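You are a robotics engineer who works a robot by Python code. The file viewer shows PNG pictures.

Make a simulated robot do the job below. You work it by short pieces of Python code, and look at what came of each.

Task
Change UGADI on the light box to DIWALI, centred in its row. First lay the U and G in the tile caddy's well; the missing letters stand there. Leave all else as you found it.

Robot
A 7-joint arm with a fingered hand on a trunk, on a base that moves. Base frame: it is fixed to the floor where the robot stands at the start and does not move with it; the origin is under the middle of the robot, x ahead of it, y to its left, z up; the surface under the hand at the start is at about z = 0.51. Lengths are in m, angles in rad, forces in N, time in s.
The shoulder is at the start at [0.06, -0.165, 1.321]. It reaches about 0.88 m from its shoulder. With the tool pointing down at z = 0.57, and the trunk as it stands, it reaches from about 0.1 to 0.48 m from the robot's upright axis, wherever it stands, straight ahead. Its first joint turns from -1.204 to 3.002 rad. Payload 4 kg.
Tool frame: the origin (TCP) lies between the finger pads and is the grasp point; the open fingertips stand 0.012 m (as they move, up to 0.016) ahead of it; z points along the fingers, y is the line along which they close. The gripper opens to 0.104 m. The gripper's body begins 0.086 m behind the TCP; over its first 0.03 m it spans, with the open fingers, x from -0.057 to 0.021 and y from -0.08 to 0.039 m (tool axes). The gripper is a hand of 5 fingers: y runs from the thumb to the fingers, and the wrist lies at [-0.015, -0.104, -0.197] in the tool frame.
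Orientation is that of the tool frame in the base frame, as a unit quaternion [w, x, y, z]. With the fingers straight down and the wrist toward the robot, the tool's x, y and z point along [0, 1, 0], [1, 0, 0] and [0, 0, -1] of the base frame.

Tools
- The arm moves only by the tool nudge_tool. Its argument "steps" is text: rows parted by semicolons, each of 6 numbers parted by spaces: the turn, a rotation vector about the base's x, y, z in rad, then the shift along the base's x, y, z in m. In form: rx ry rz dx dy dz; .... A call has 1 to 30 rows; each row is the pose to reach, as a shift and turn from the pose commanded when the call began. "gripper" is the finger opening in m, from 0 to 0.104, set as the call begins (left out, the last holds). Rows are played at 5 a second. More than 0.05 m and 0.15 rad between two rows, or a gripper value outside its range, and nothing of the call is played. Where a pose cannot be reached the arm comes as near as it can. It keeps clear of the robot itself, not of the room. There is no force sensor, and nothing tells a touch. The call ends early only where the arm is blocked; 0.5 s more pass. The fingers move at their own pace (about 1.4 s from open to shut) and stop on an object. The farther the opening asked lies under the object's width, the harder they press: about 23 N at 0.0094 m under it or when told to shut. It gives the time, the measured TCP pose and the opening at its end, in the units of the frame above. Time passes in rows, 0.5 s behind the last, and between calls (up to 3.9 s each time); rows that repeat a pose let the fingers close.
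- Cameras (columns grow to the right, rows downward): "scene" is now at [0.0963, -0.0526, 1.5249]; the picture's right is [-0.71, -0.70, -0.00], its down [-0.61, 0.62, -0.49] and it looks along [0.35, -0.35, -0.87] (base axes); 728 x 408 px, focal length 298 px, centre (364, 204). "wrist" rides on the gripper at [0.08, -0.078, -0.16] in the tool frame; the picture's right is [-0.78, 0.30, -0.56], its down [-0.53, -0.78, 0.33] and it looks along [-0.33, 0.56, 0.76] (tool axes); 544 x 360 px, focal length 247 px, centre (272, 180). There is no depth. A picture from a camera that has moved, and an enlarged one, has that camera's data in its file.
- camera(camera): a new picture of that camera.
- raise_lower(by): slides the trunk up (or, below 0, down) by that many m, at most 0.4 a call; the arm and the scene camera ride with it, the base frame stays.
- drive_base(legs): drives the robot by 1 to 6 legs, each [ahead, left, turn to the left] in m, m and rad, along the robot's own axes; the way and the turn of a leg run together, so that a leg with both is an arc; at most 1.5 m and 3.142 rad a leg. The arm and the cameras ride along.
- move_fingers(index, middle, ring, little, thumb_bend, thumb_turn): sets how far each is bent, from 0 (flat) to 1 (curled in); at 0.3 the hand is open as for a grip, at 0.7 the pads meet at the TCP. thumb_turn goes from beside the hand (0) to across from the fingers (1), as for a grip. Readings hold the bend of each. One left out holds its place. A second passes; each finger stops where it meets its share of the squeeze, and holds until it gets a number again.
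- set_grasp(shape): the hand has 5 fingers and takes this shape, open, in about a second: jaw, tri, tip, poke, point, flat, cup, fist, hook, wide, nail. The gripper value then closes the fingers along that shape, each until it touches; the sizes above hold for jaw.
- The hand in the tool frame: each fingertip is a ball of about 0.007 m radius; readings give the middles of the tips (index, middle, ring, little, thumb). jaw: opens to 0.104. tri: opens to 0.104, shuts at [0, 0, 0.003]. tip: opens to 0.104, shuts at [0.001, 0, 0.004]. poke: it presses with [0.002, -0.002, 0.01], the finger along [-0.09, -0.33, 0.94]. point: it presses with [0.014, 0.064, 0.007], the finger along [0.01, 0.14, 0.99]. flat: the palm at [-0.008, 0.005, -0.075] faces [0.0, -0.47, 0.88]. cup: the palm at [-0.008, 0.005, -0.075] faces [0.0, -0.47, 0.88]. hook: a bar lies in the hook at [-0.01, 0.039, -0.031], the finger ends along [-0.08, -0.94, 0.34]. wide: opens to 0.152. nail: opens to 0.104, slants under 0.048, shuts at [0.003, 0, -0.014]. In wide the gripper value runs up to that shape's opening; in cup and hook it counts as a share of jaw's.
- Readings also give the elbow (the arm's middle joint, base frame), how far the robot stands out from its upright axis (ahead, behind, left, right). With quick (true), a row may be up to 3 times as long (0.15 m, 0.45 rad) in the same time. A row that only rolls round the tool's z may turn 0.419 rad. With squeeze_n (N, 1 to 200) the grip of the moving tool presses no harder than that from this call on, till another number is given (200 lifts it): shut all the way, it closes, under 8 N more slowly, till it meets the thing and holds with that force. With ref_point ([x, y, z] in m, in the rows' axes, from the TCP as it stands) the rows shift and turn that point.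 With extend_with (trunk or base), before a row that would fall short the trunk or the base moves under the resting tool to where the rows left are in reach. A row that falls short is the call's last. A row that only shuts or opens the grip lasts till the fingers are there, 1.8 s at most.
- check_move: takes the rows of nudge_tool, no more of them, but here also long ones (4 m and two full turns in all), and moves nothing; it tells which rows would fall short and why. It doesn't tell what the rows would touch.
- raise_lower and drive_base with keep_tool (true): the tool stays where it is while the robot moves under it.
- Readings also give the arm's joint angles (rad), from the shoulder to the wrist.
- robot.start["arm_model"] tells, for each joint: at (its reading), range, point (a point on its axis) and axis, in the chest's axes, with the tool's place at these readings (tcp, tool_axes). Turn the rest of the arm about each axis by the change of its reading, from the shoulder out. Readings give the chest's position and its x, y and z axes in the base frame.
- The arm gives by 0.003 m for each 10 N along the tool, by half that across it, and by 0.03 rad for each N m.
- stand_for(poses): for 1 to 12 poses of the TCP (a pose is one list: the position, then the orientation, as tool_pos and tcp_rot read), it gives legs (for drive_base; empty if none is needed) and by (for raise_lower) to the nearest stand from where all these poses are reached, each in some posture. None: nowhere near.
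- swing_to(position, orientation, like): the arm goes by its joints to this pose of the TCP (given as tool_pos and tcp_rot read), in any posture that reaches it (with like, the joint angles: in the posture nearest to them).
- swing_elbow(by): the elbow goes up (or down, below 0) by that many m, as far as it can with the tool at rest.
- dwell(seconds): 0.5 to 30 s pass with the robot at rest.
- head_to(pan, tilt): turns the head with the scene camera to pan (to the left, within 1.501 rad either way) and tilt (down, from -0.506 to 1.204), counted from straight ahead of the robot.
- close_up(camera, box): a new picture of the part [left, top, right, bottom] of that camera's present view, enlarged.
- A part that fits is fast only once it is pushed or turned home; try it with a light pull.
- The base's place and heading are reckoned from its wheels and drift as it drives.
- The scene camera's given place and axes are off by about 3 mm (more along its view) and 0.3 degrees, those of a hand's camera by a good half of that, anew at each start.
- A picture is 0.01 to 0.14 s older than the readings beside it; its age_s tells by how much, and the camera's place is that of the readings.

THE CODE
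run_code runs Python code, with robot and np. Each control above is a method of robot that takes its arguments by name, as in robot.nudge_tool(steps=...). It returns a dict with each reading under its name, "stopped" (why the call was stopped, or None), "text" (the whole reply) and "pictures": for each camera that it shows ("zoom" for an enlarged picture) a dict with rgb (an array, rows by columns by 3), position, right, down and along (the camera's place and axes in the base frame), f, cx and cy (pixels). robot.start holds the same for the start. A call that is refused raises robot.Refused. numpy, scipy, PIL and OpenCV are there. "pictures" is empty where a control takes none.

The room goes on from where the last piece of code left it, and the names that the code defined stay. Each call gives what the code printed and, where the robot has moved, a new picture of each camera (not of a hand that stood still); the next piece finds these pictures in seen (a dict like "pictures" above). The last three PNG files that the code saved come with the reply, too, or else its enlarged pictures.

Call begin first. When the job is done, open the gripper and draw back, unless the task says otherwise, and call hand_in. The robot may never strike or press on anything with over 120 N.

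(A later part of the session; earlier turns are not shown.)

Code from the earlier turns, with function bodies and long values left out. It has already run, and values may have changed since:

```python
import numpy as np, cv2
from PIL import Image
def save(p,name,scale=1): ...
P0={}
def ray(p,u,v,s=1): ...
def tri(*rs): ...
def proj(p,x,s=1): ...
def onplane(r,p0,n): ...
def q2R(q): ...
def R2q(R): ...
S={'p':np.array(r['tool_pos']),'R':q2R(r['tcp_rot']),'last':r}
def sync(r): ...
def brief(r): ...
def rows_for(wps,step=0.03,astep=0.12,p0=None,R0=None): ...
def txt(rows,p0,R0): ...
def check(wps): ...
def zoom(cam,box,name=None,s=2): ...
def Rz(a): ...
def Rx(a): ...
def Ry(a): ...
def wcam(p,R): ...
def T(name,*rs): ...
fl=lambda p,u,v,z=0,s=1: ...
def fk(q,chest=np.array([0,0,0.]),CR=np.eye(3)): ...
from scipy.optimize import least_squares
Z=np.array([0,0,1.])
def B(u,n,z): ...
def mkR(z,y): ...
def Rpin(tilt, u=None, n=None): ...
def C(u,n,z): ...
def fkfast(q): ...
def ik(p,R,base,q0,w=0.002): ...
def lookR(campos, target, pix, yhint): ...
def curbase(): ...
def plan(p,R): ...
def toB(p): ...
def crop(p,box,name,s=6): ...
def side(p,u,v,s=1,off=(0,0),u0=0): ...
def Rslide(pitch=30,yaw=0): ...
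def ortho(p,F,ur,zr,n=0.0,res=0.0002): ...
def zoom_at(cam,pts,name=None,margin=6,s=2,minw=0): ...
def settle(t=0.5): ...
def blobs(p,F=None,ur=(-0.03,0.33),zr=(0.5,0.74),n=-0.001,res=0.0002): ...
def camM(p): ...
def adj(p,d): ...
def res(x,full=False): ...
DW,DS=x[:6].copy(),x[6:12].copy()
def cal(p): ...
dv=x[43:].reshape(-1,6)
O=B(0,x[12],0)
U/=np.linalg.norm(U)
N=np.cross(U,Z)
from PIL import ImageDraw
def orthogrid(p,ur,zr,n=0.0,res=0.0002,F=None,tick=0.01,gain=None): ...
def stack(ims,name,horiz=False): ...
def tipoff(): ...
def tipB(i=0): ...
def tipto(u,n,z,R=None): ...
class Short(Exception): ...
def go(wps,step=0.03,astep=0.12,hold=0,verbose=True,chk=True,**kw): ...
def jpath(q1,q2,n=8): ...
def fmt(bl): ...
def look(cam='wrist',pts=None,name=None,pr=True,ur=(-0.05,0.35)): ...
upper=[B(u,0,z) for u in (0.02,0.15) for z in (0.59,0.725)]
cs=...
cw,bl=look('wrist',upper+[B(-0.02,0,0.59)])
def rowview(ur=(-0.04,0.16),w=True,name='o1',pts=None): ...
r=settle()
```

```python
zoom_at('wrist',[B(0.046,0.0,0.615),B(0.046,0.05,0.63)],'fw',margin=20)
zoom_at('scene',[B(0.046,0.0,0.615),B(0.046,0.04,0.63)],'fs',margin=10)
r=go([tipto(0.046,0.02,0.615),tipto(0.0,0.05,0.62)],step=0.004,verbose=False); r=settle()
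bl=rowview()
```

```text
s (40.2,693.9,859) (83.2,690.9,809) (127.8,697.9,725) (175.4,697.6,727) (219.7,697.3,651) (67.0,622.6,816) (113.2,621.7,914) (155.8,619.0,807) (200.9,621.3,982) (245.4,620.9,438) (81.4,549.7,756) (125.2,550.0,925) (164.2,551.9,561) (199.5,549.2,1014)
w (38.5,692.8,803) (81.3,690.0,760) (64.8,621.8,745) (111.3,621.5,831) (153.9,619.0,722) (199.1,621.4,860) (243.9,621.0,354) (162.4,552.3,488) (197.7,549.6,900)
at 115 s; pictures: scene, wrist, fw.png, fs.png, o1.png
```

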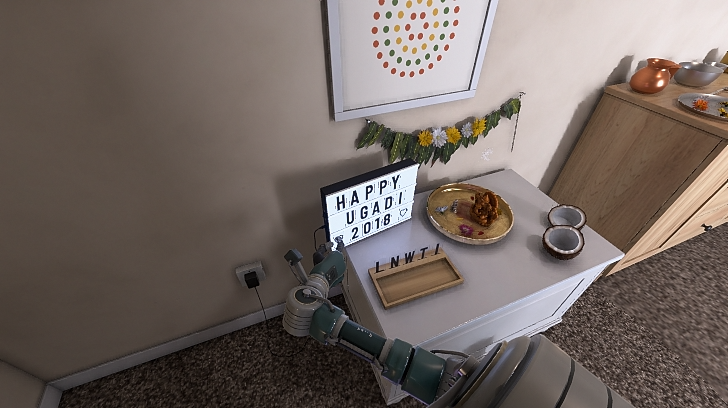

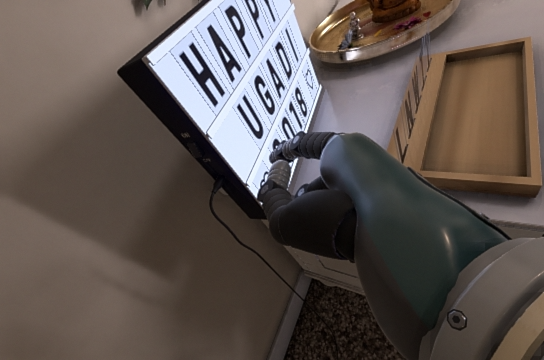

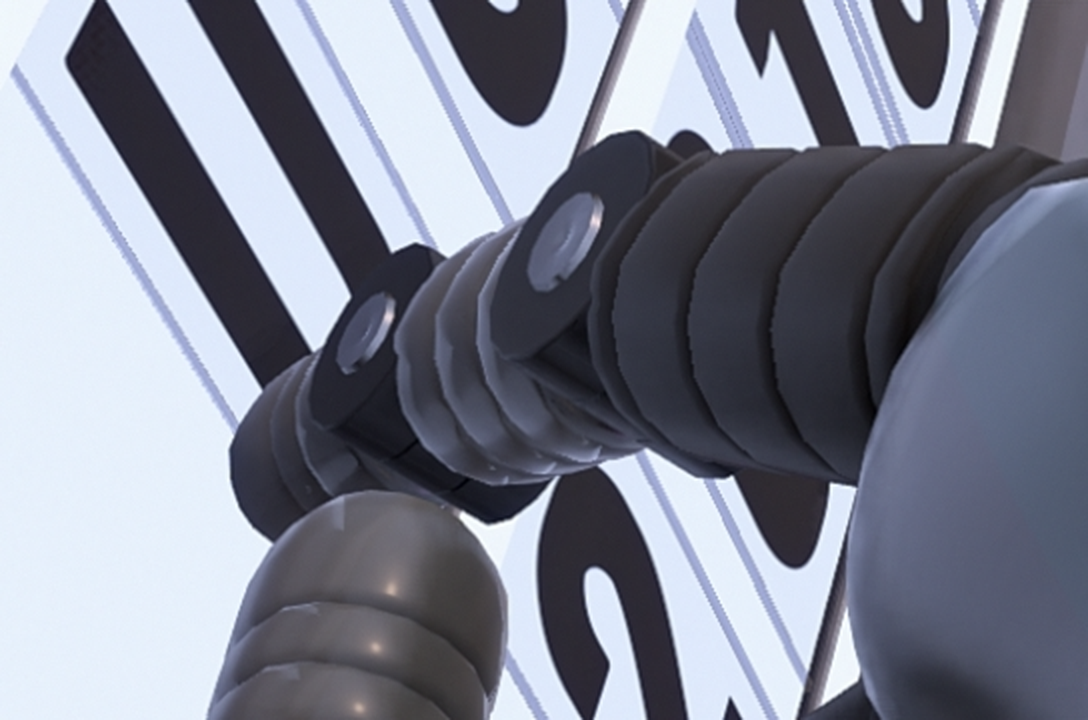

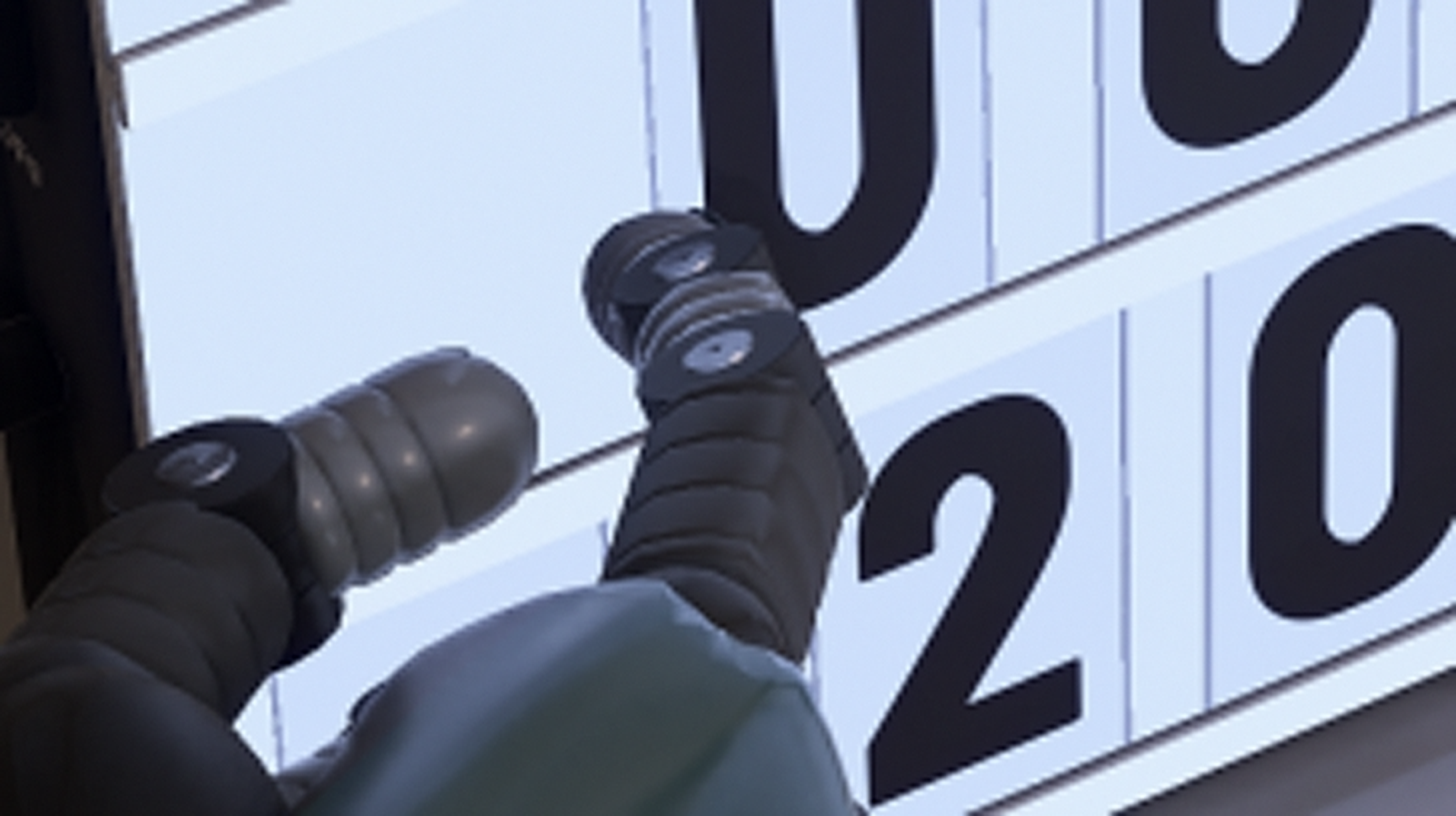

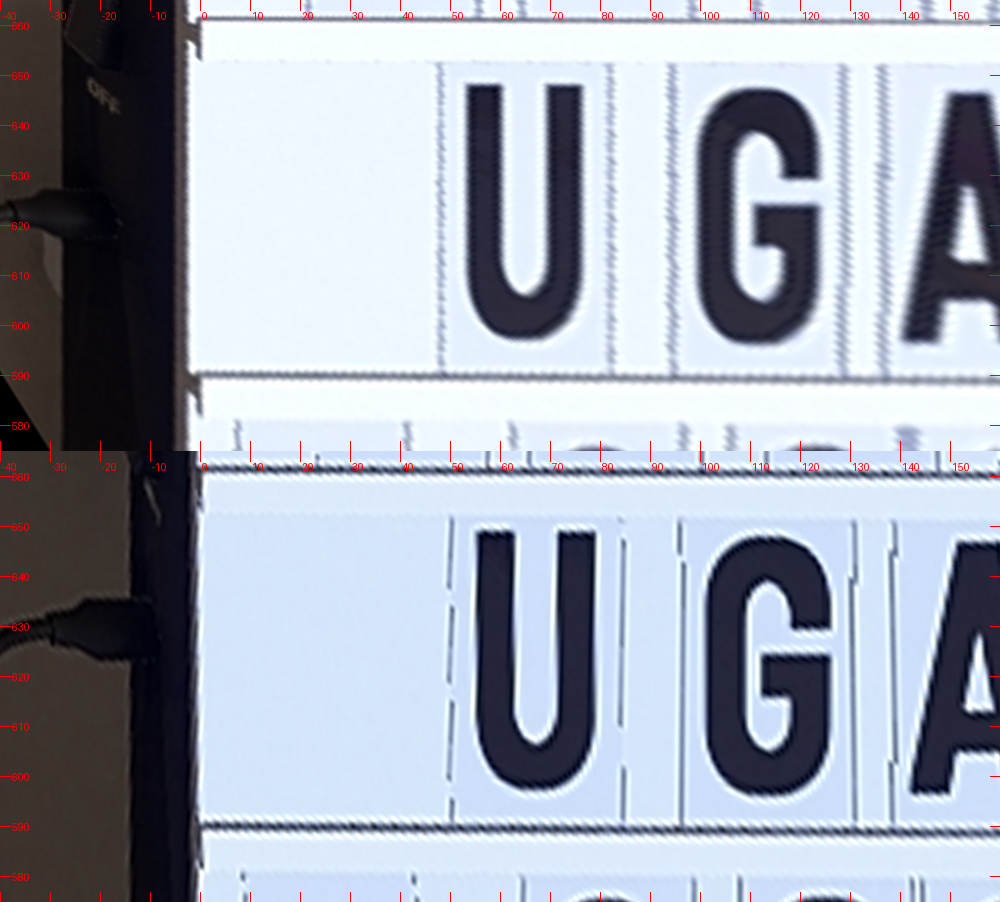

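```python
O0,U0,N0=O.copy(),U.copy(),N.copy()
SREF=np.array([(41.6,691.4),(84.6,688.7),(129.15,696.1),(176.5,696.2),(220.7,696.4),(82.9,547.15),(126.5,547.8),(165.4,550.15),(200.55,547.8)])/1000
SAREA=np.array([863,813,729,727,650,757,935,562,1015])
def fit_box(c,bl,tilt=False,update=True,pr=True):
    global O,U,N
    obs=[]
    for d in bl:
        dd=np.linalg.norm(SREF-[d['u'],d['z']],axis=1);k=np.argmin(dd)
        if dd[k]<0.018 and abs(d['area']/SAREA[k]-1)<0.08: obs.append((k,proj(c,B(d['u'],0,d['z']))))
    if len(obs)<3: print('too few',len(obs)); return None
    def frame(x):
        u=Rz(x[2])@U;return O+x[0]*U+x[1]*N,u,np.cross(u,Z)
    def f(x):
        o,u,n=frame(x);e=[]
        for k,px in obs:
            uu,zz=SREF[k];t=x[3] if tilt else 0
            X=o+uu*u+(zz+0.04*t)*Z-n*t*(zz-0.507)
            e+=list((proj(c,X)-px)/c['f']*np.linalg.norm(X-c['position'])*1000)
        return np.r_[e,x[3]*(0.01 if tilt else 1)]
    s=least_squares(f,np.zeros(4),x_scale=0.001);o,u,n=frame(s.x)
    if pr: print('box: n=%d du %.1f dnL %.1f dnR %.1f tilt(mm at row) %.1f rms %.2f | total L %s R %s'%(len(obs),s.x[0]*1000,s.x[1]*1000,((o+0.3*u-O)@N)*1000,s.x[3]*110,np.sqrt(np.mean(s.fun**2)),((o-O0)[:2]*1000).round(1),((o+0.3*u-O0-0.3*U0)[:2]*1000).round(1)))
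    if update: O,U,N=o,u,n
    return s.x
def track(tilt=False,update=True):
    c,bl=look('scene',[B(u,0,z) for u in (-0.03,0.33) for z in (0.51,0.73)],pr=False)
    x=fit_box(c,bl,tilt,update)
    bl=blobs(c,n=0,ur=(-0.05,0.35)); print('mid',' '.join('(%.1f,%.1f,%d)'%(d['uc']*1000,d['zc']*1000,d['area']) for d in bl if abs(d['z']-0.62)<0.02))
    return c
c=track(tilt=True,update=False); c=track()
```

```text
box: n=9 du -0.3 dnL -2.9 dnR -0.1 tilt(mm at row) 0.0 rms 0.06 | total L [ 2.9 -0.3] R [0.2 0.3]
mid (67.0,623.2,816) (113.5,622.0,913) (155.6,621.6,806) (201.5,621.2,979) (245.4,620.8,437)
box: n=9 du -0.3 dnL -2.9 dnR -0.1 tilt(mm at row) 0.0 rms 0.06 | total L [ 2.9 -0.4] R [0.2 0.3]
mid (68.5,620.6,818) (114.9,619.9,914) (156.9,620.0,806) (202.5,620.0,975) (246.2,620.0,434)
at 115 s; pictures: 243_zoom.png, 245_zoom.png
```

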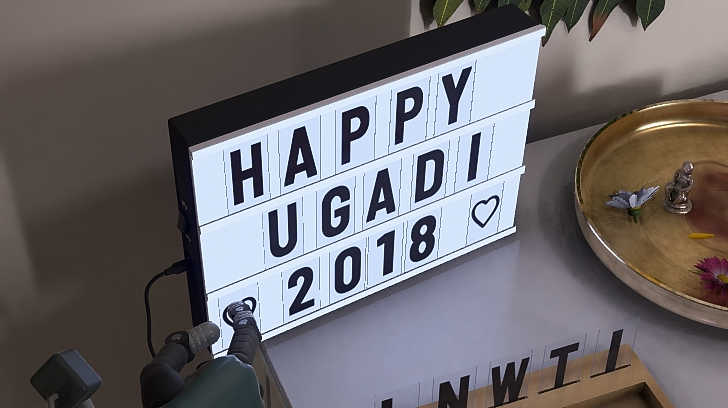

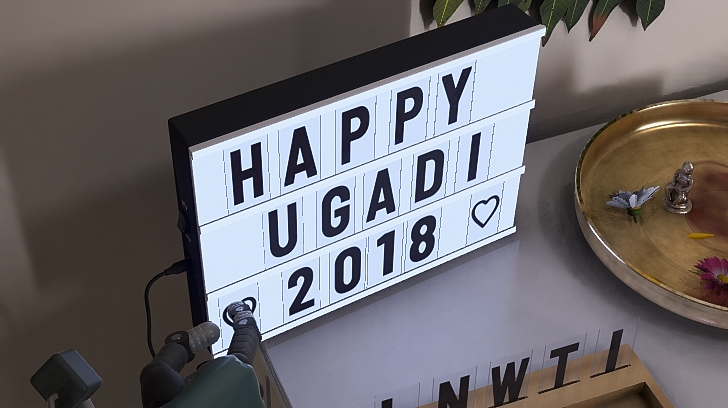

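```python
RS=Rslide(28,0);TO=np.array([0.0135,0.0620,-0.0003])
def fine(wps,step=0.002,**kw):
    go(wps,step=step,verbose=False,**kw); r=settle(); print('tip',tipB().round(1),r['fingertips'][0],r['bend'][0],'errB',((toB(r['tool_pos'])-toB(S['p']))*1000).round(1)); return r
go([tipto(0.0915,0.03,0.618)],verbose=False)
fine([tipto(0.0915,0.012,0.618)],step=0.005)
fine([tipto(0.0915,0.0052,0.618)])
c=track(tilt=True,update=False)
fine([tipto(0.075,0.0052,0.618)])
c=track(tilt=True,update=False)
bl=rowview()
```

```text
tip [ 89.6  12.7 619.1] [0.0128, 0.0616, 0.0003] 0.3 errB [-1.5  0.9  2.2]
tip [ 91.6   7.3 618.5] [0.0142, 0.063, -0.0006] 0.29 errB [-1.   2.   0.1]
box: n=7 du -0.1 dnL -0.1 dnR -0.2 tilt(mm at row) 0.8 rms 0.04 | total L [ 3.1 -0.3] R [0.4 0.3]
mid (156.5,621.3,809) (201.6,621.3,982) (245.3,621.4,435)
tip [ 76.9   4.7 618.1] [0.0145, 0.0624, 0.001] 0.29 errB [1.4 0.9 0.1]
box: n=8 du -0.1 dnL -0.7 dnR 0.1 tilt(mm at row) -0.0 rms 0.04 | total L [ 3.6 -0.4] R [0.1 0.4]
mid (114.3,620.8,906) (156.8,620.2,801) (202.3,620.2,970) (246.0,620.2,429)
s (41.3,691.9,859) (84.3,689.2,809) (128.8,696.4,726) (176.3,696.4,725) (220.6,696.4,647) (114.0,620.6,912) (156.8,617.5,804) (201.7,620.3,977) (245.9,620.2,433) (126.2,548.2,925) (165.1,550.4,560) (200.3,548.0,1007)
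w (41.0,692.7,824) (83.9,689.9,764) (156.3,618.7,696) (200.9,621.5,811) (245.3,621.2,320)
at 122 s; pictures: scene, wrist, o1.png
```

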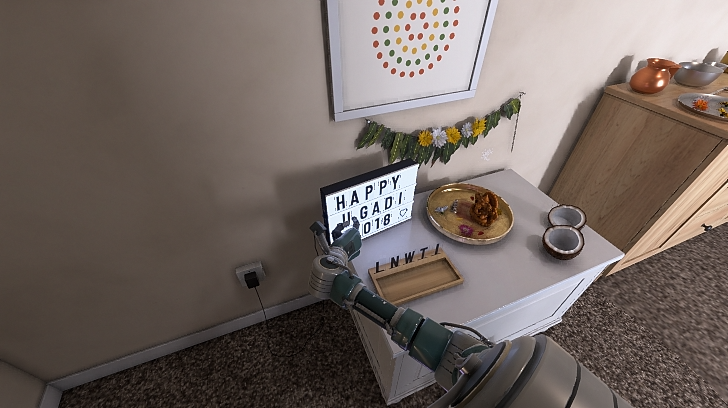

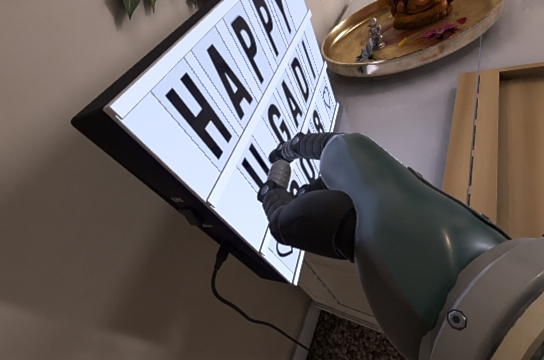

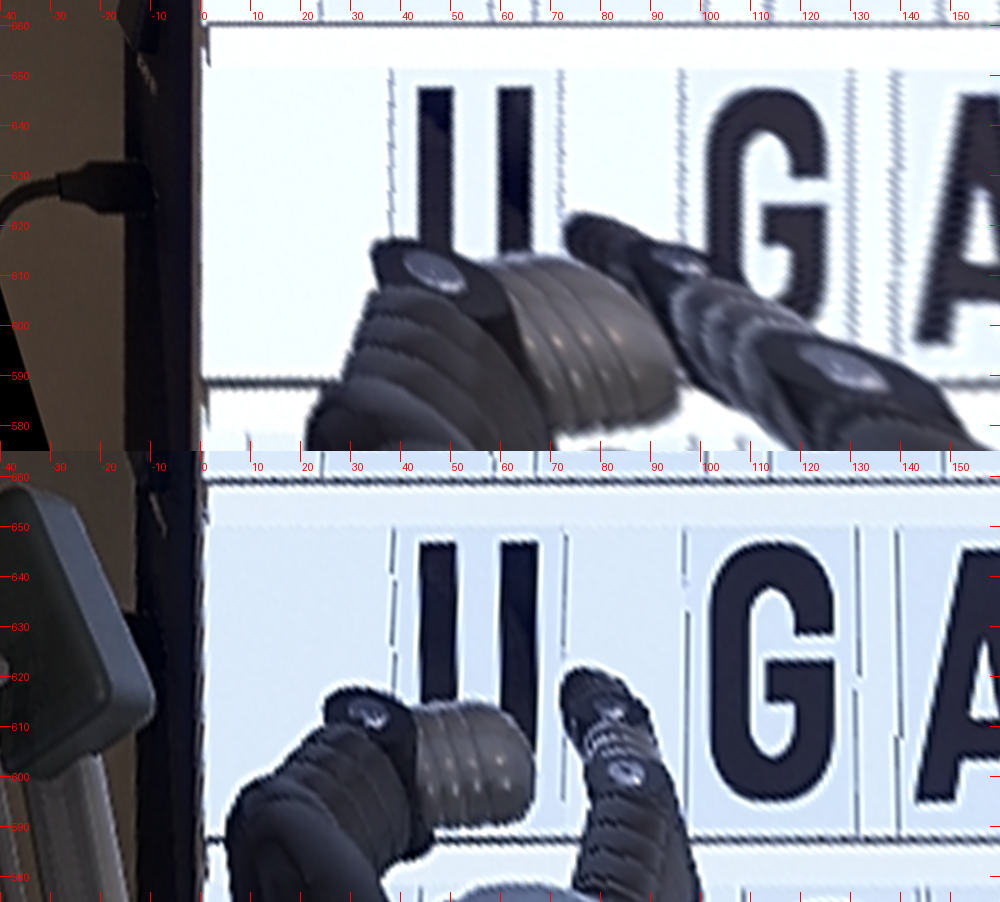

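```python
c=track()
fine([tipto(0.045,0.0054,0.618)])
c=track(tilt=True,update=False)
bl=rowview()
```

```text
box: n=8 du -0.1 dnL -0.6 dnR 0.2 tilt(mm at row) 0.0 rms 0.04 | total L [ 3.5 -0.3] R [0.1 0.4]
mid (114.6,620.5,904) (157.0,619.9,798) (202.5,620.1,968) (246.1,620.2,430)
tip [ 45.3   4.7 618.7] [0.0137, 0.062, 0.0001] 0.29 errB [ 0.2 -0.4  1. ]
box: n=9 du -0.0 dnL -0.4 dnR 0.0 tilt(mm at row) -0.1 rms 0.06 | total L [ 4.  -0.4] R [0.1 0.5]
mid (114.5,620.7,913) (157.0,620.0,808) (202.5,620.2,980) (246.1,620.2,433)
s (41.5,691.6,862) (84.6,688.9,812) (129.1,696.4,728) (176.5,696.3,727) (220.7,696.4,651) (114.2,620.4,916) (157.0,617.3,807) (201.9,620.3,979) (246.1,620.3,434) (82.5,547.5,762) (126.4,548.1,929) (165.3,550.3,561) (200.4,548.0,1010)
w (42.5,691.0,830) (85.8,688.2,780) (114.9,619.1,833) (158.9,616.0,719) (204.0,618.8,837) (248.9,618.5,334) (202.4,545.9,866)
at 126 s; pictures: scene, wrist, o1.png
```

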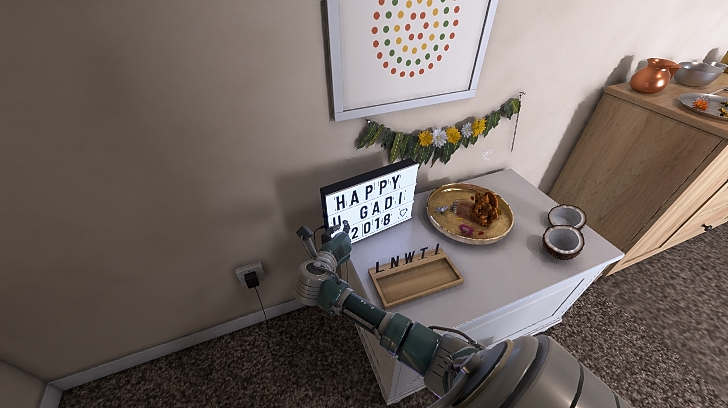

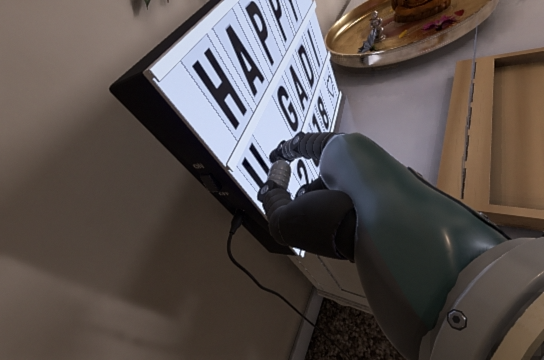

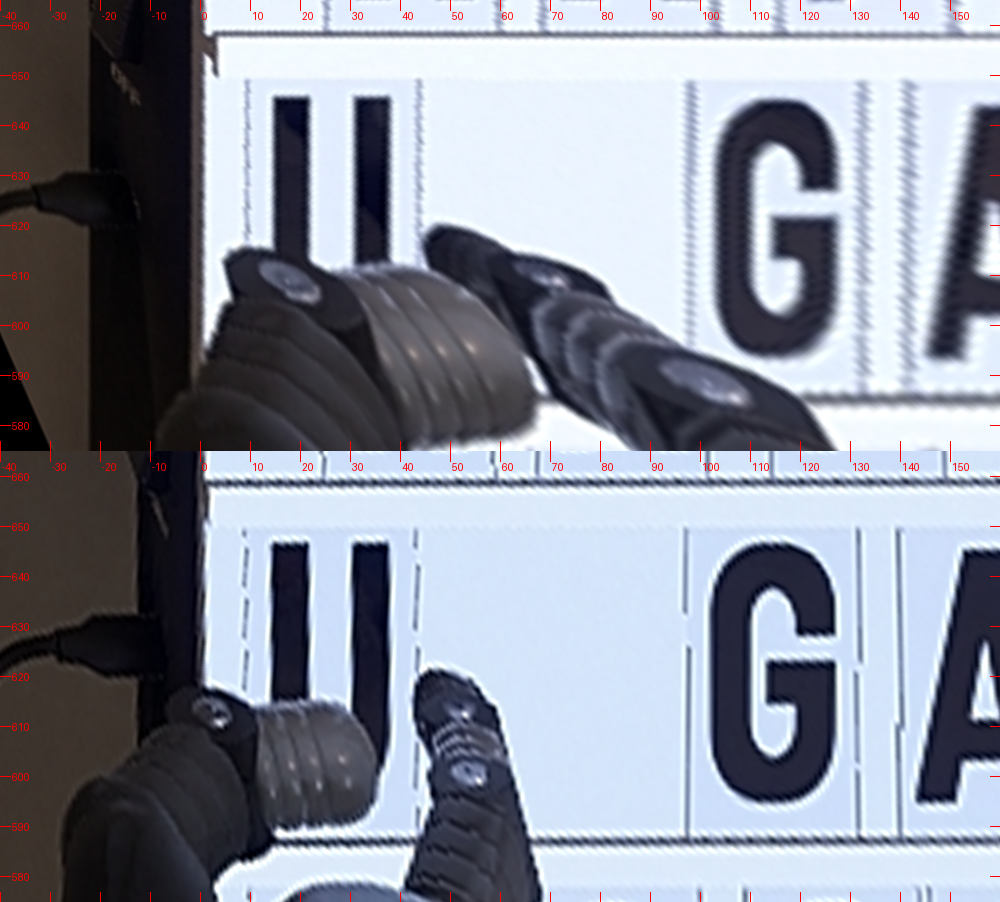

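```python
c=track()
fine([tipto(0.0205,0.0055,0.618)])
bl=rowview()
fine([tipto(0.0225,0.008,0.618),tipto(0.024,0.03,0.618)],step=0.003)
go([tipto(0.0,0.09,0.64)],verbose=False);settle()
c=track()
zoom_at('wrist',[B(u,n,z) for u in (-0.03,0.04) for n in (0,-0.03) for z in (0.58,0.66)],'w1');
```

```text
box: n=9 du -0.0 dnL -0.3 dnR 0.1 tilt(mm at row) 0.0 rms 0.06 | total L [ 3.9 -0.4] R [-0.   0.5]
mid (114.6,620.5,908) (157.2,619.9,806) (202.5,620.2,979) (246.1,620.2,433)
tip [ 18.7   4.6 618.5] [0.0151, 0.0618, 0.0001] 0.29 errB [-1.6  0.2 -0.5]
s (41.2,692.0,862) (84.3,689.3,811) (128.8,696.6,726) (176.3,696.6,729) (220.5,696.6,651) (113.8,620.7,916) (156.8,617.7,807) (201.6,620.5,977) (245.8,620.5,436) (82.2,548.0,758) (125.9,548.3,930) (164.9,550.6,561) (200.1,548.2,1010)
w (41.9,691.9,818) (85.2,689.2,763) (114.1,620.4,815) (158.1,617.5,703) (202.8,620.4,815) (247.3,620.3,324) (201.5,547.8,844)
tip [ 23.9  28.2 619.2] [0.0151, 0.0618, 0.0001] 0.29 errB [ 0.1 -0.8  0.2]
box: n=9 du -0.2 dnL -0.8 dnR 0.0 tilt(mm at row) 0.0 rms 0.09 | total L [ 4.7 -0.4] R [0.  0.7]
mid (114.6,620.5,908) (157.2,620.0,805) (202.5,620.2,978) (246.1,620.2,433)
at 134 s; pictures: scene, wrist, o1.png, w1.png
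```

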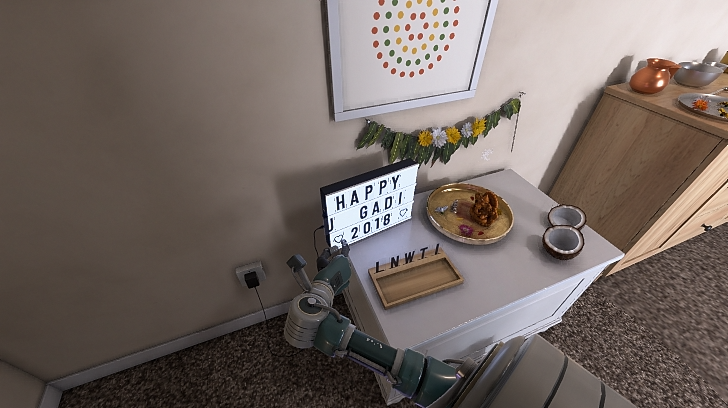

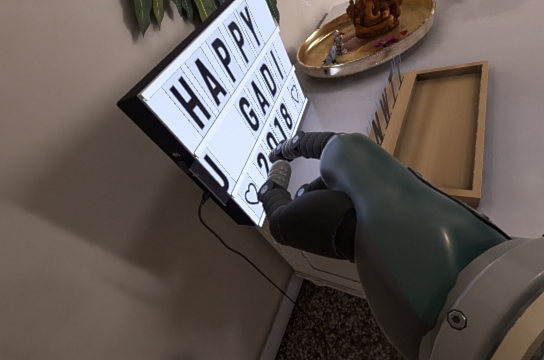

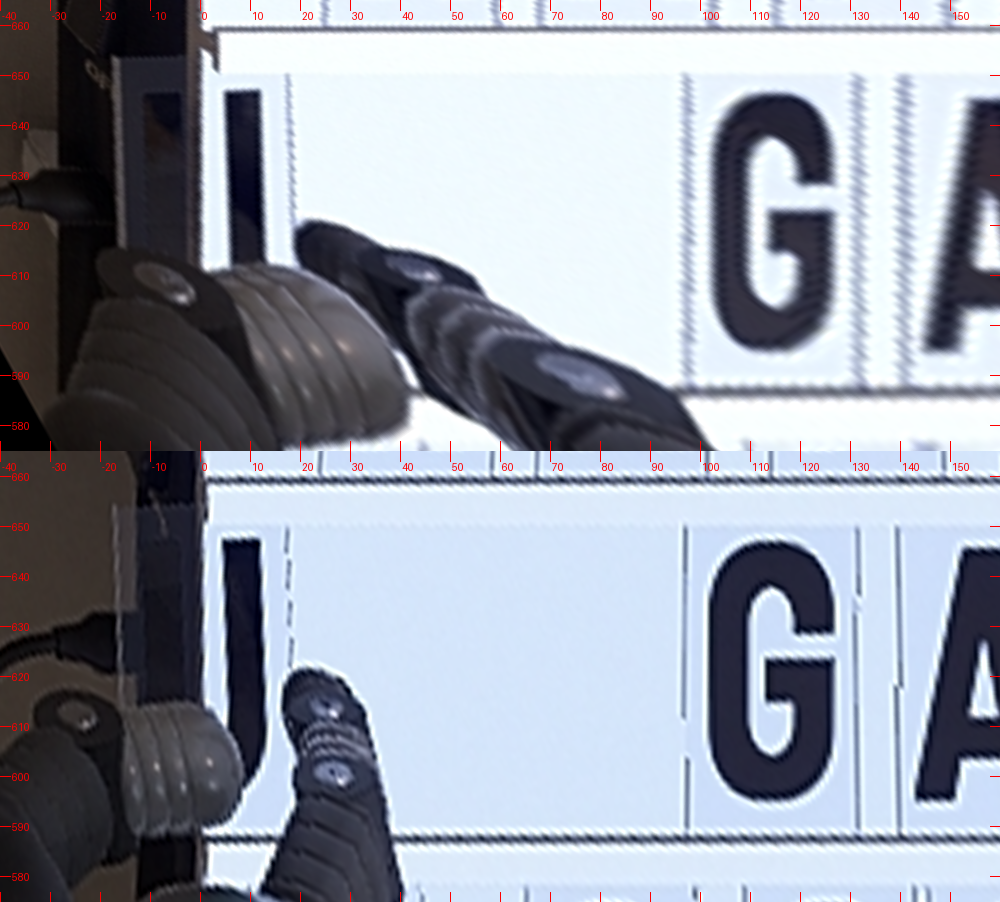

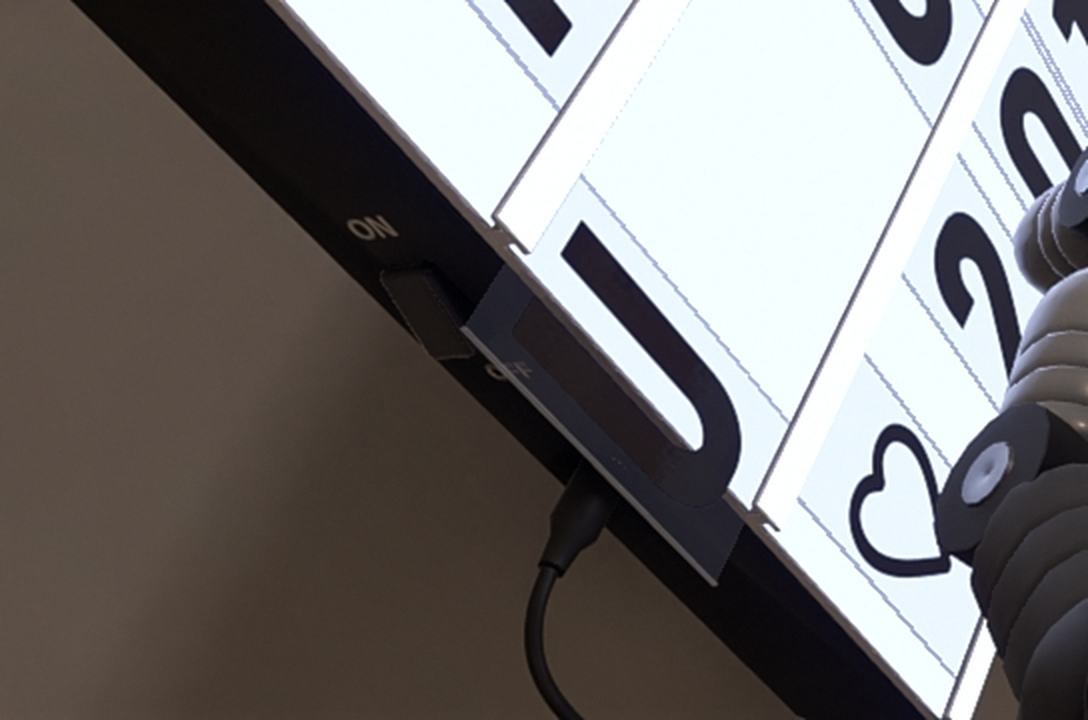

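```python
w=adj(P0['w1'],DW)
for nm,pt in dict(TLfront=(465,326),TLback=(461,329),BLfront=(718,581),BLback=(714,585)).items():
    print(nm,toB(onplane(ray(w,*pt,2),B(-0.0165,0,0),U))*1000,toB(onplane(ray(w,*pt,2),B(0,-0.0007,0),N))*1000)
cadpts=[C(u,n,z) for u in (0,0.24) for n in (0,0.125) for z in (0.52,)]+[C(u,0.018,0.58) for u in (0.02,0.22)]
zoom_at('wrist',cadpts,'cw');zoom_at('scene',cadpts,'cs',margin=10);
```

```text
TLfront [-16.5      5.9924 655.3614] [-12.4128  -0.7    651.329 ]
TLback [-16.5      4.673  654.8424] [-13.2406  -0.7    651.6125]
BLfront [-16.5      6.8325 591.2399] [-11.8798  -0.7    584.1919]
BLback [-16.5      5.0727 590.0144] [-12.991   -0.7    584.6255]
at 134 s; pictures: cw.png, cs.png
```

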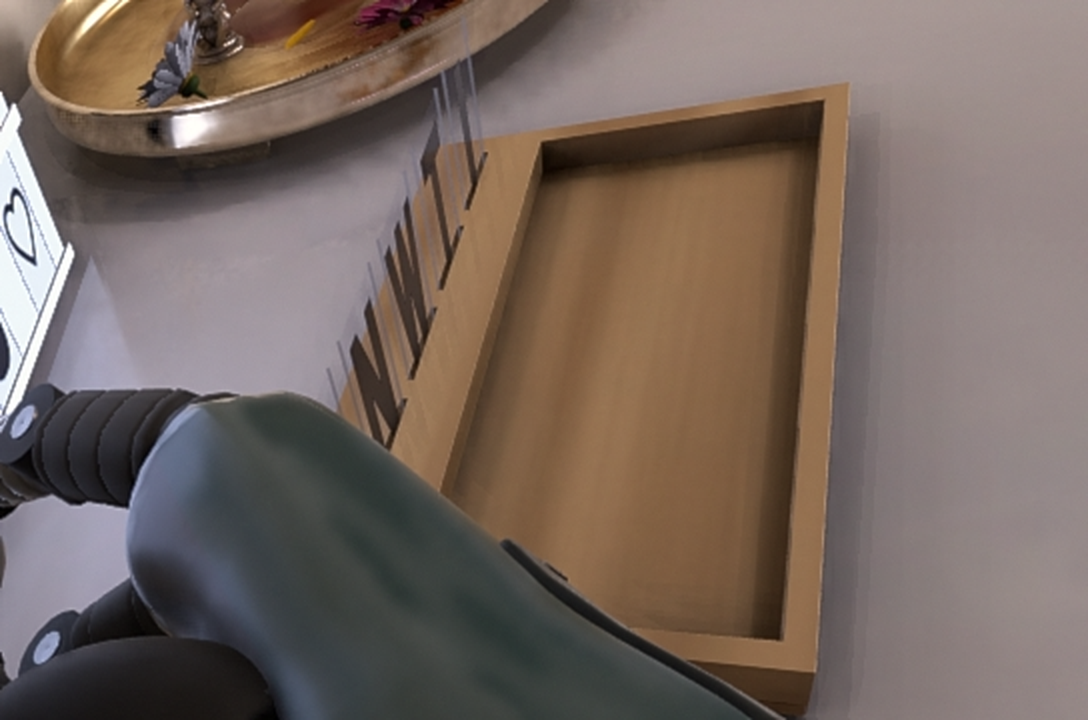

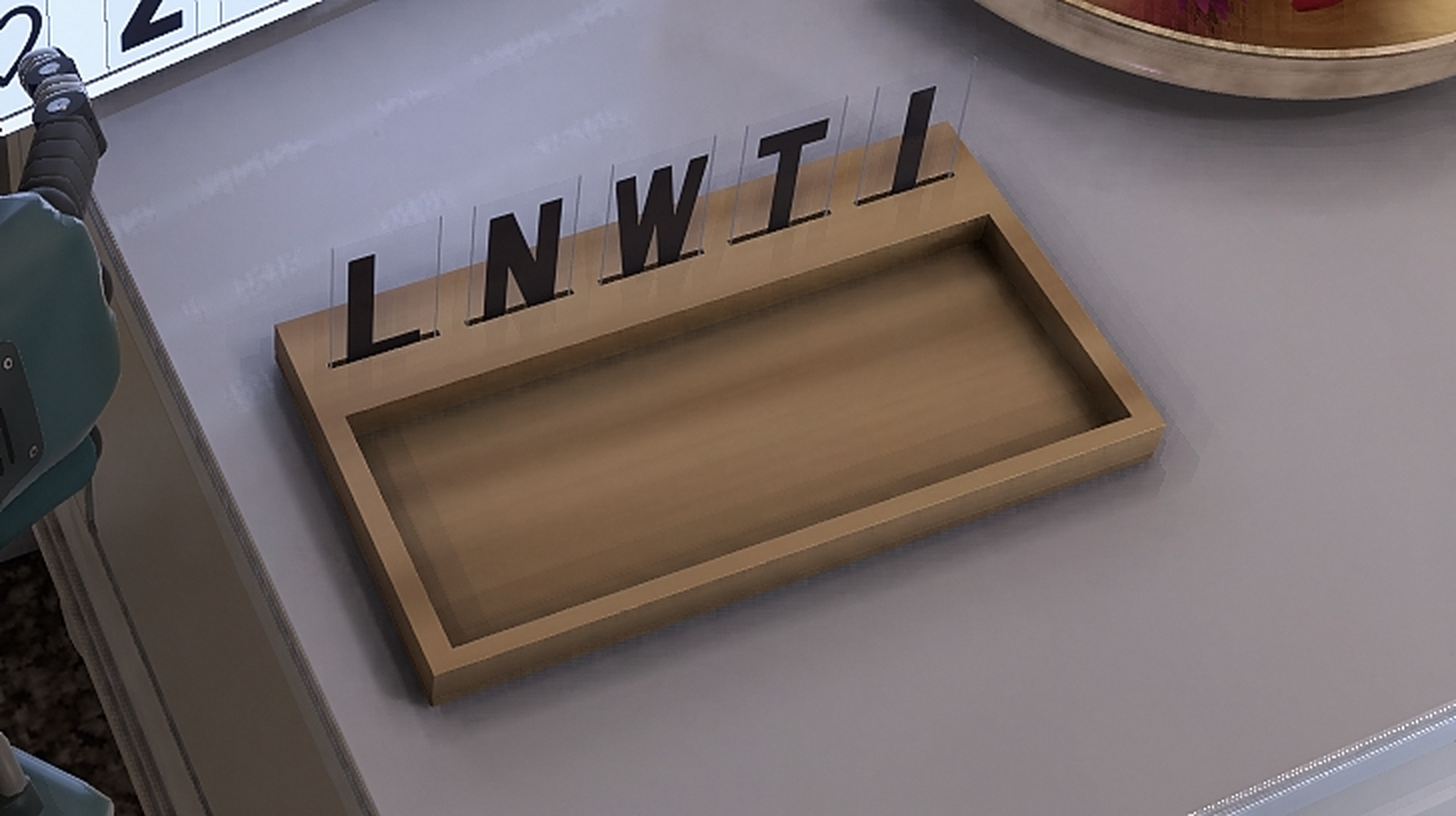

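```python
cw_=adj(P0['cw'],DW);cs_=adj(P0['cs'],DS);ca_=adj(P0['wA_cad'],DW+dv[4])
K={}
K['FR']=T('FR',ray(cw_,849,83,2),ray(cs_,1166,427,2))
K['FL']=T('FL',ray(cw_,814,672,2),ray(cs_,433,675,2),ray(ca_,532,334,2))
K['BL']=T('BL',ray(cs_,274,325,2),ray(ca_,517,48,2))
K['BR']=T('BR',ray(cs_,948,122,2),ray(cw_,436,145,2))
K['wFR']=T('wFR',ray(cw_,825,99,2),ray(cs_,1132,416,2))
K['wFL']=T('wFL',ray(cw_,781,640,2),ray(cs_,454,647,2),ray(ca_,551,318,2))
K['wBR']=T('wBR',ray(cw_,541,141,2),ray(cs_,990,213,2))
K['wBL']=T('wBL',ray(cs_,346,415,2),ray(ca_,540,131,2))
K['wBRfloor']=T('wBRfloor',ray(cw_,541,176,2),ray(cs_,981,243,2))
K['FLbot']=T('FLbot',ray(cs_,433,707,2),ray(ca_,517,341,2))
K['slotI_R']=T('slotI R',ray(cw_,487,153,2),ray(cs_,953,174,2))
K['slotI_L']=T('slotI L',ray(cw_,467,208,2),ray(cs_,856,204,2))
K['slotL_L']=T('slotL L',ray(ca_,543,92,2),ray(cs_,329,367,2))
K['Ltop']=T('L tile top R',ray(ca_,603,32,2),ray(cs_,332,248,2))
CU=K['FR']-K['FL']+K['wBR']-K['wBL'];CU[2]=0;CU/=np.linalg.norm(CU);CN=np.cross(CU,Z);CO=K['BL'].copy();CO[2]=0
def toC(p): d=np.array(p)-CO; return np.array([d@CU,d@CN,d[2]])
for k,v in K.items(): print(k,(toC(v)*1000).round(1))
c=track()
stack([orthogrid(c,(-0.04,0.08),(0.575,0.665),0,0.00015)],'o1')
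```

```text
FR [ 0.2672 -0.5834  0.5268] [0.0001, 0.0001]
FL [ 0.3591 -0.3651  0.5282] [0.0002, 0.0002, 0.0004]
BL [ 0.4733 -0.413   0.5278] [0.0001, 0.0001]
BR [ 0.3808 -0.6302  0.5283] [0.0006, 0.0006]
wFR [ 0.2759 -0.5783  0.5276] [0.0005, 0.0005]
wFL [ 0.3615 -0.3757  0.5274] [0.0003, 0.0003, 0.0004]
wBR [ 0.3495 -0.6099  0.5274] [0.0007, 0.0007]
wBL [ 0.4362 -0.4076  0.5259] [0.0001, 0.0001]
wBRfloor [ 0.3497 -0.6098  0.5127] [0.0002, 0.0002]
FLbot [ 0.3597 -0.3675  0.5079] [0.0003, 0.0003]
slotI R [ 0.3667 -0.6138  0.5277] [0.0009, 0.0009]
slotI L [ 0.3805 -0.581   0.5284] [0.0004, 0.0004]
slotL L [ 0.4514 -0.4154  0.5275] [0.0004, 0.0004]
L tile top R [ 0.4531 -0.4162  0.583 ] [0.0002, 0.0002]
FR [237.4 123.1 526.8]
FL [  0.5 123.9 528.2]
BL [  0.    0.  527.8]
BR [236.    0.3 528.3]
wFR [229.3 117.2 527.6]
wFL [  9.3 117.5 527.4]
wBR [229.6  37.  527.4]
wBL [  9.5  36.3 525.9]
wBRfloor [229.4  36.9 512.7]
FLbot [  2.5 122.4 507.9]
slotI_R [226.5  19.7 527.7]
slotI_L [190.8  19.8 528.4]
slotL_L [ 10.7  19.2 527.5]
Ltop [ 10.8  17.3 583. ]
box: n=9 du -0.0 dnL 0.0 dnR -0.1 tilt(mm at row) 0.0 rms 0.10 | total L [ 4.7 -0.3] R [0.1 0.7]
mid (114.6,620.5,907) (157.2,619.9,806) (202.5,620.2,975) (246.1,620.2,433)
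at 134 s; pictures: o1.png
```

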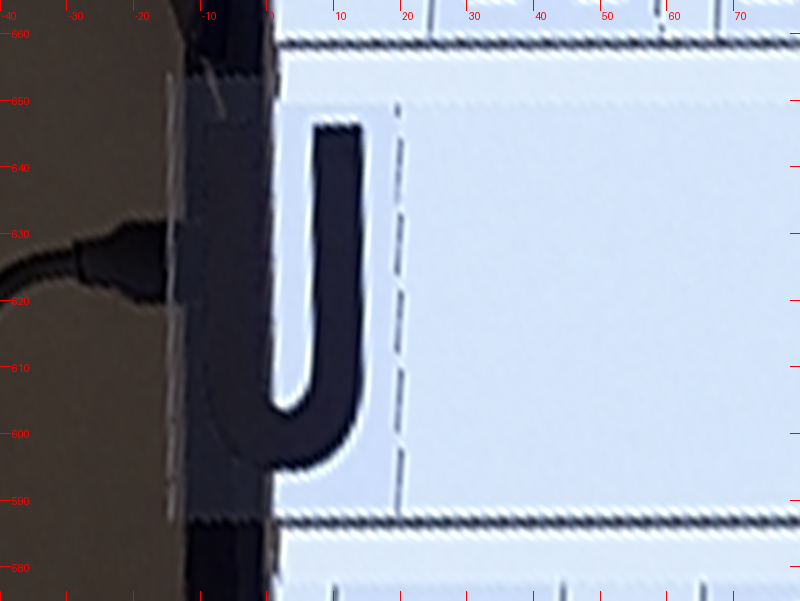

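```python
PO=np.array([0.001,-0.001,0.0035])
def pinto(p,R): return (np.array(p)-R@PO,R)
RL=Rpin(60)
plan(*pinto(B(-0.06,0,0.63),RL))
go([(B(-0.08,0.10,0.66),None)],verbose=False)
r=robot.set_grasp(shape='tip');S['last']=r
go([pinto(B(-0.09,0.06,0.66),RL)],gripper=0.014)
go([pinto(B(-0.07,-0.0007,0.645),RL),pinto(B(-0.035,-0.0007,0.625),RL)],step=0.01); r=settle(1)
print(r['finger_gap'],r['fingertips'],tipB(0),tipB(4))
def two(p,rad=0.035,ws=True,ss=True,srad=None):
    pts=[p+np.array([a,b,c_])*rad for a in (-1,1) for b in (-1,1) for c_ in (-1,1)]
    out=[]
    if ws: out.append(adj(zoom_at('wrist',pts,'w1',margin=0),DW))
    if srad: pts=[p+(x-p)*srad/rad for x in pts]
    if ss: out.append(adj(zoom_at('scene',pts,'s1',margin=0),DS))
    return out
cw,cs=two(B(-0.02,0,0.622))
```

```text
ik [ 0.72  0.43 -0.85  1.24 -0.38 -1.6   0.39] 0.0 elb [ 0.278 -0.292  0.77 ] wr [ 0.56  -0.142  0.744]
t 140.0 pos [0.573, -0.2822, 0.6632] q [0.31, 0.679, 0.537, -0.394] gap 0.0151 J [0.71, 0.49, -0.956, 1.527, -0.328, -1.864, 0.4] elb [0.269, -0.3111, 0.7718] stop None
  errB [ 0.2652 -0.8465  0.584 ] aerr 0.0037
t 142.9 pos [0.6199, -0.3485, 0.6289] q [0.31, 0.68, 0.536, -0.393] gap 0.0151 J [0.745, 0.511, -0.937, 1.265, -0.291, -1.604, 0.443] elb [0.2744, -0.3171, 0.7813] stop None
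  errB [-1.0095 -1.0472  1.284 ] aerr 0.0035
0.0151 [[0.0015, 0.0133, 0.004], [-0.0094, -0.0041, -0.0468], [-0.025, -0.0078, -0.0561], [-0.037, -0.0078, -0.0612], [0.0001, -0.0151, 0.0036]] [-35.538  -15.8905 625.4081] [-35.2803  12.511  626.8123]
at 144 s; pictures: scene, wrist, w1.png, s1.png
```

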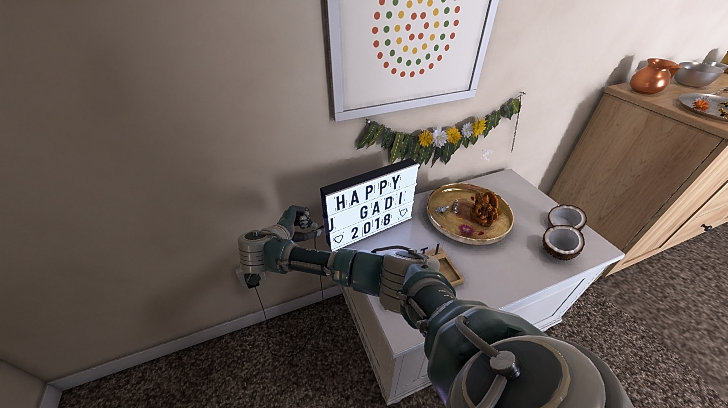

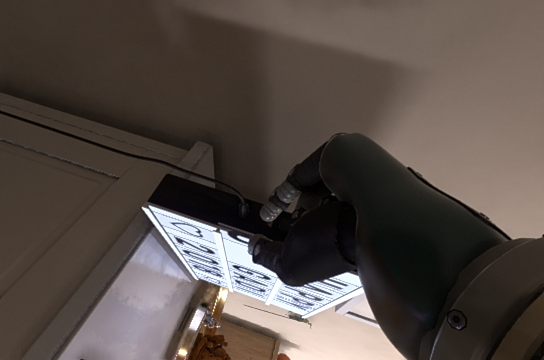

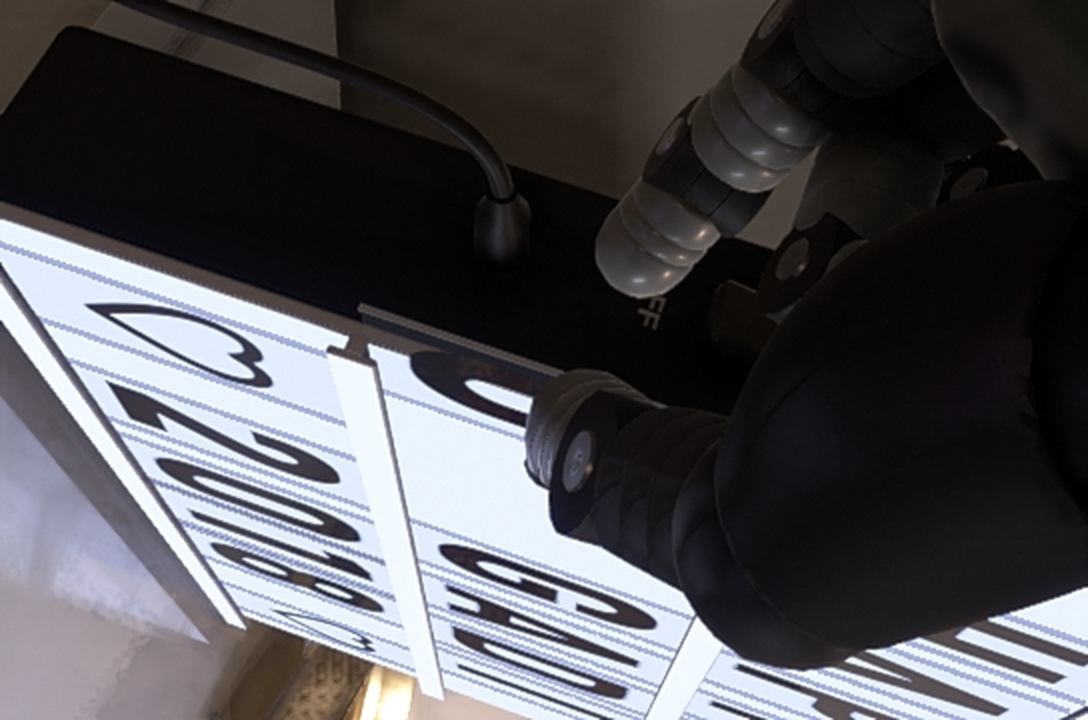

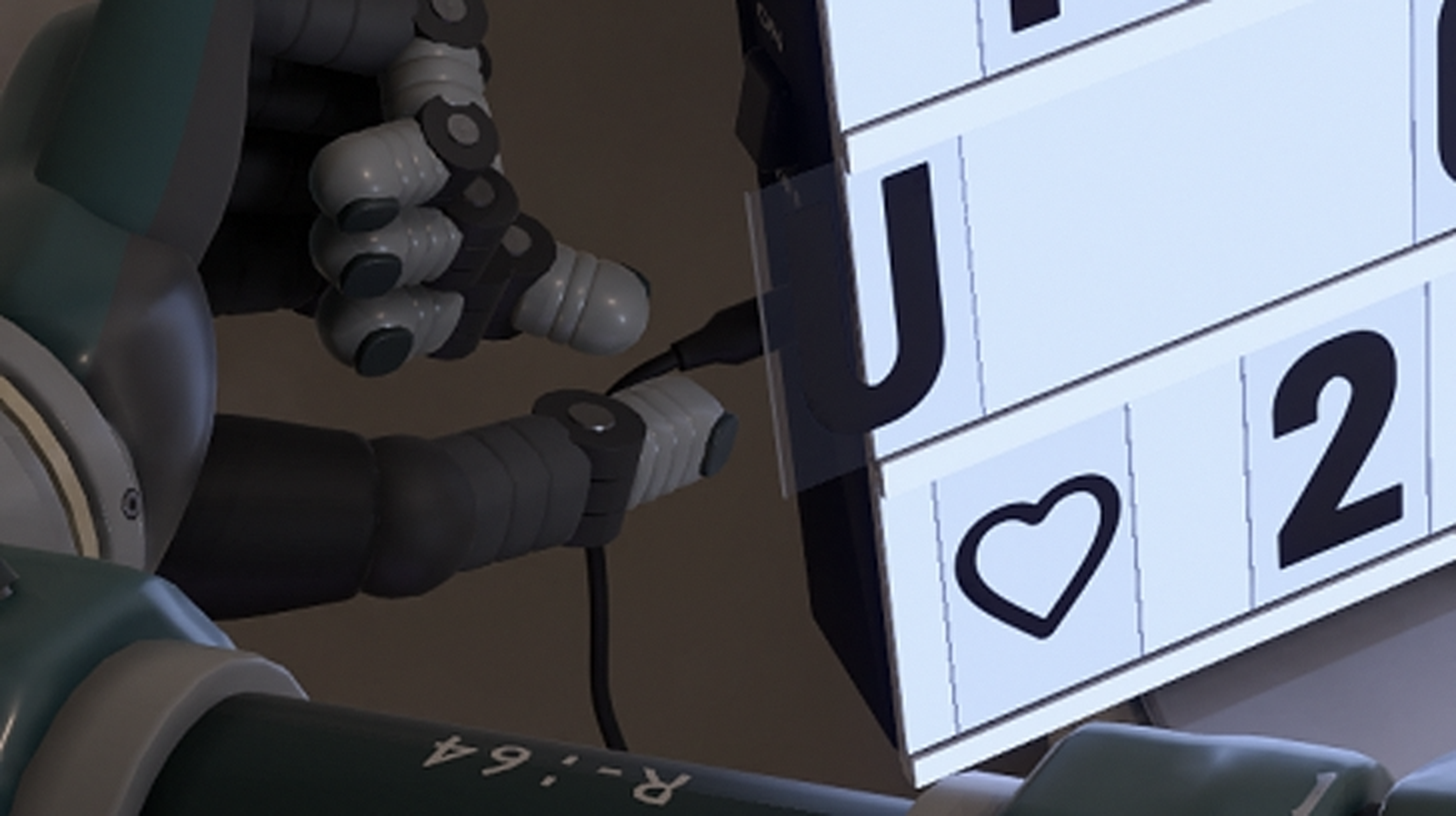

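```python
def tipW(i):
    r=S['last'];return np.array(r['tool_pos'])+q2R(r['tcp_rot'])@np.array(r['fingertips'][i])
def overlay(c,name,balls=(),lines=(),s=2):
    im=Image.fromarray(np.asarray(c['rgb']).astype(np.uint8));im=im.resize((im.width*s,im.height*s),Image.LANCZOS);d=ImageDraw.Draw(im)
    for X,rad in balls:
        px=proj(c,X,s);rr=rad*c['f']*s/((X-c['position'])@c['along']);d.ellipse([px[0]-rr,px[1]-rr,px[0]+rr,px[1]+rr],outline='red')
    for L in lines:
        d.line([tuple(proj(c,X,s)) for X in L],fill='lime')
    im.save(name+'.png')
def pinfine(p,R=None,step=0.002,**kw):
    R=S['R'] if R is None else R
    go([pinto(p,R)],step=step,verbose=False,**kw); r=settle()
    print('idx',tipB(0).round(1),'thumb',tipB(4).round(1),'gap',r['finger_gap'],'errB',((toB(r['tool_pos'])-toB(S['p']))*1000).round(1)); return r
pinfine(B(-0.02,-0.0005,0.622),step=0.003)
pinfine(B(-0.0085,-0.0005,0.622))
cw,cs=two(B(-0.008,0,0.622))
bs=[(tipW(0),0.007),(tipW(4),0.007)]
overlay(cw,'w1',bs);overlay(cs,'s1',bs)
```

```text
idx [-20.2 -15.7 621.4] thumb [-19.9  12.7 622.8] gap 0.0151 errB [-0.4 -0.9  0.1]
idx [ -9.6 -14.9 621.9] thumb [ -9.4  13.5 623.3] gap 0.0152 errB [-1.4 -0.1  0.6]
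at 148 s; pictures: scene, wrist, w1.png, s1.png
```

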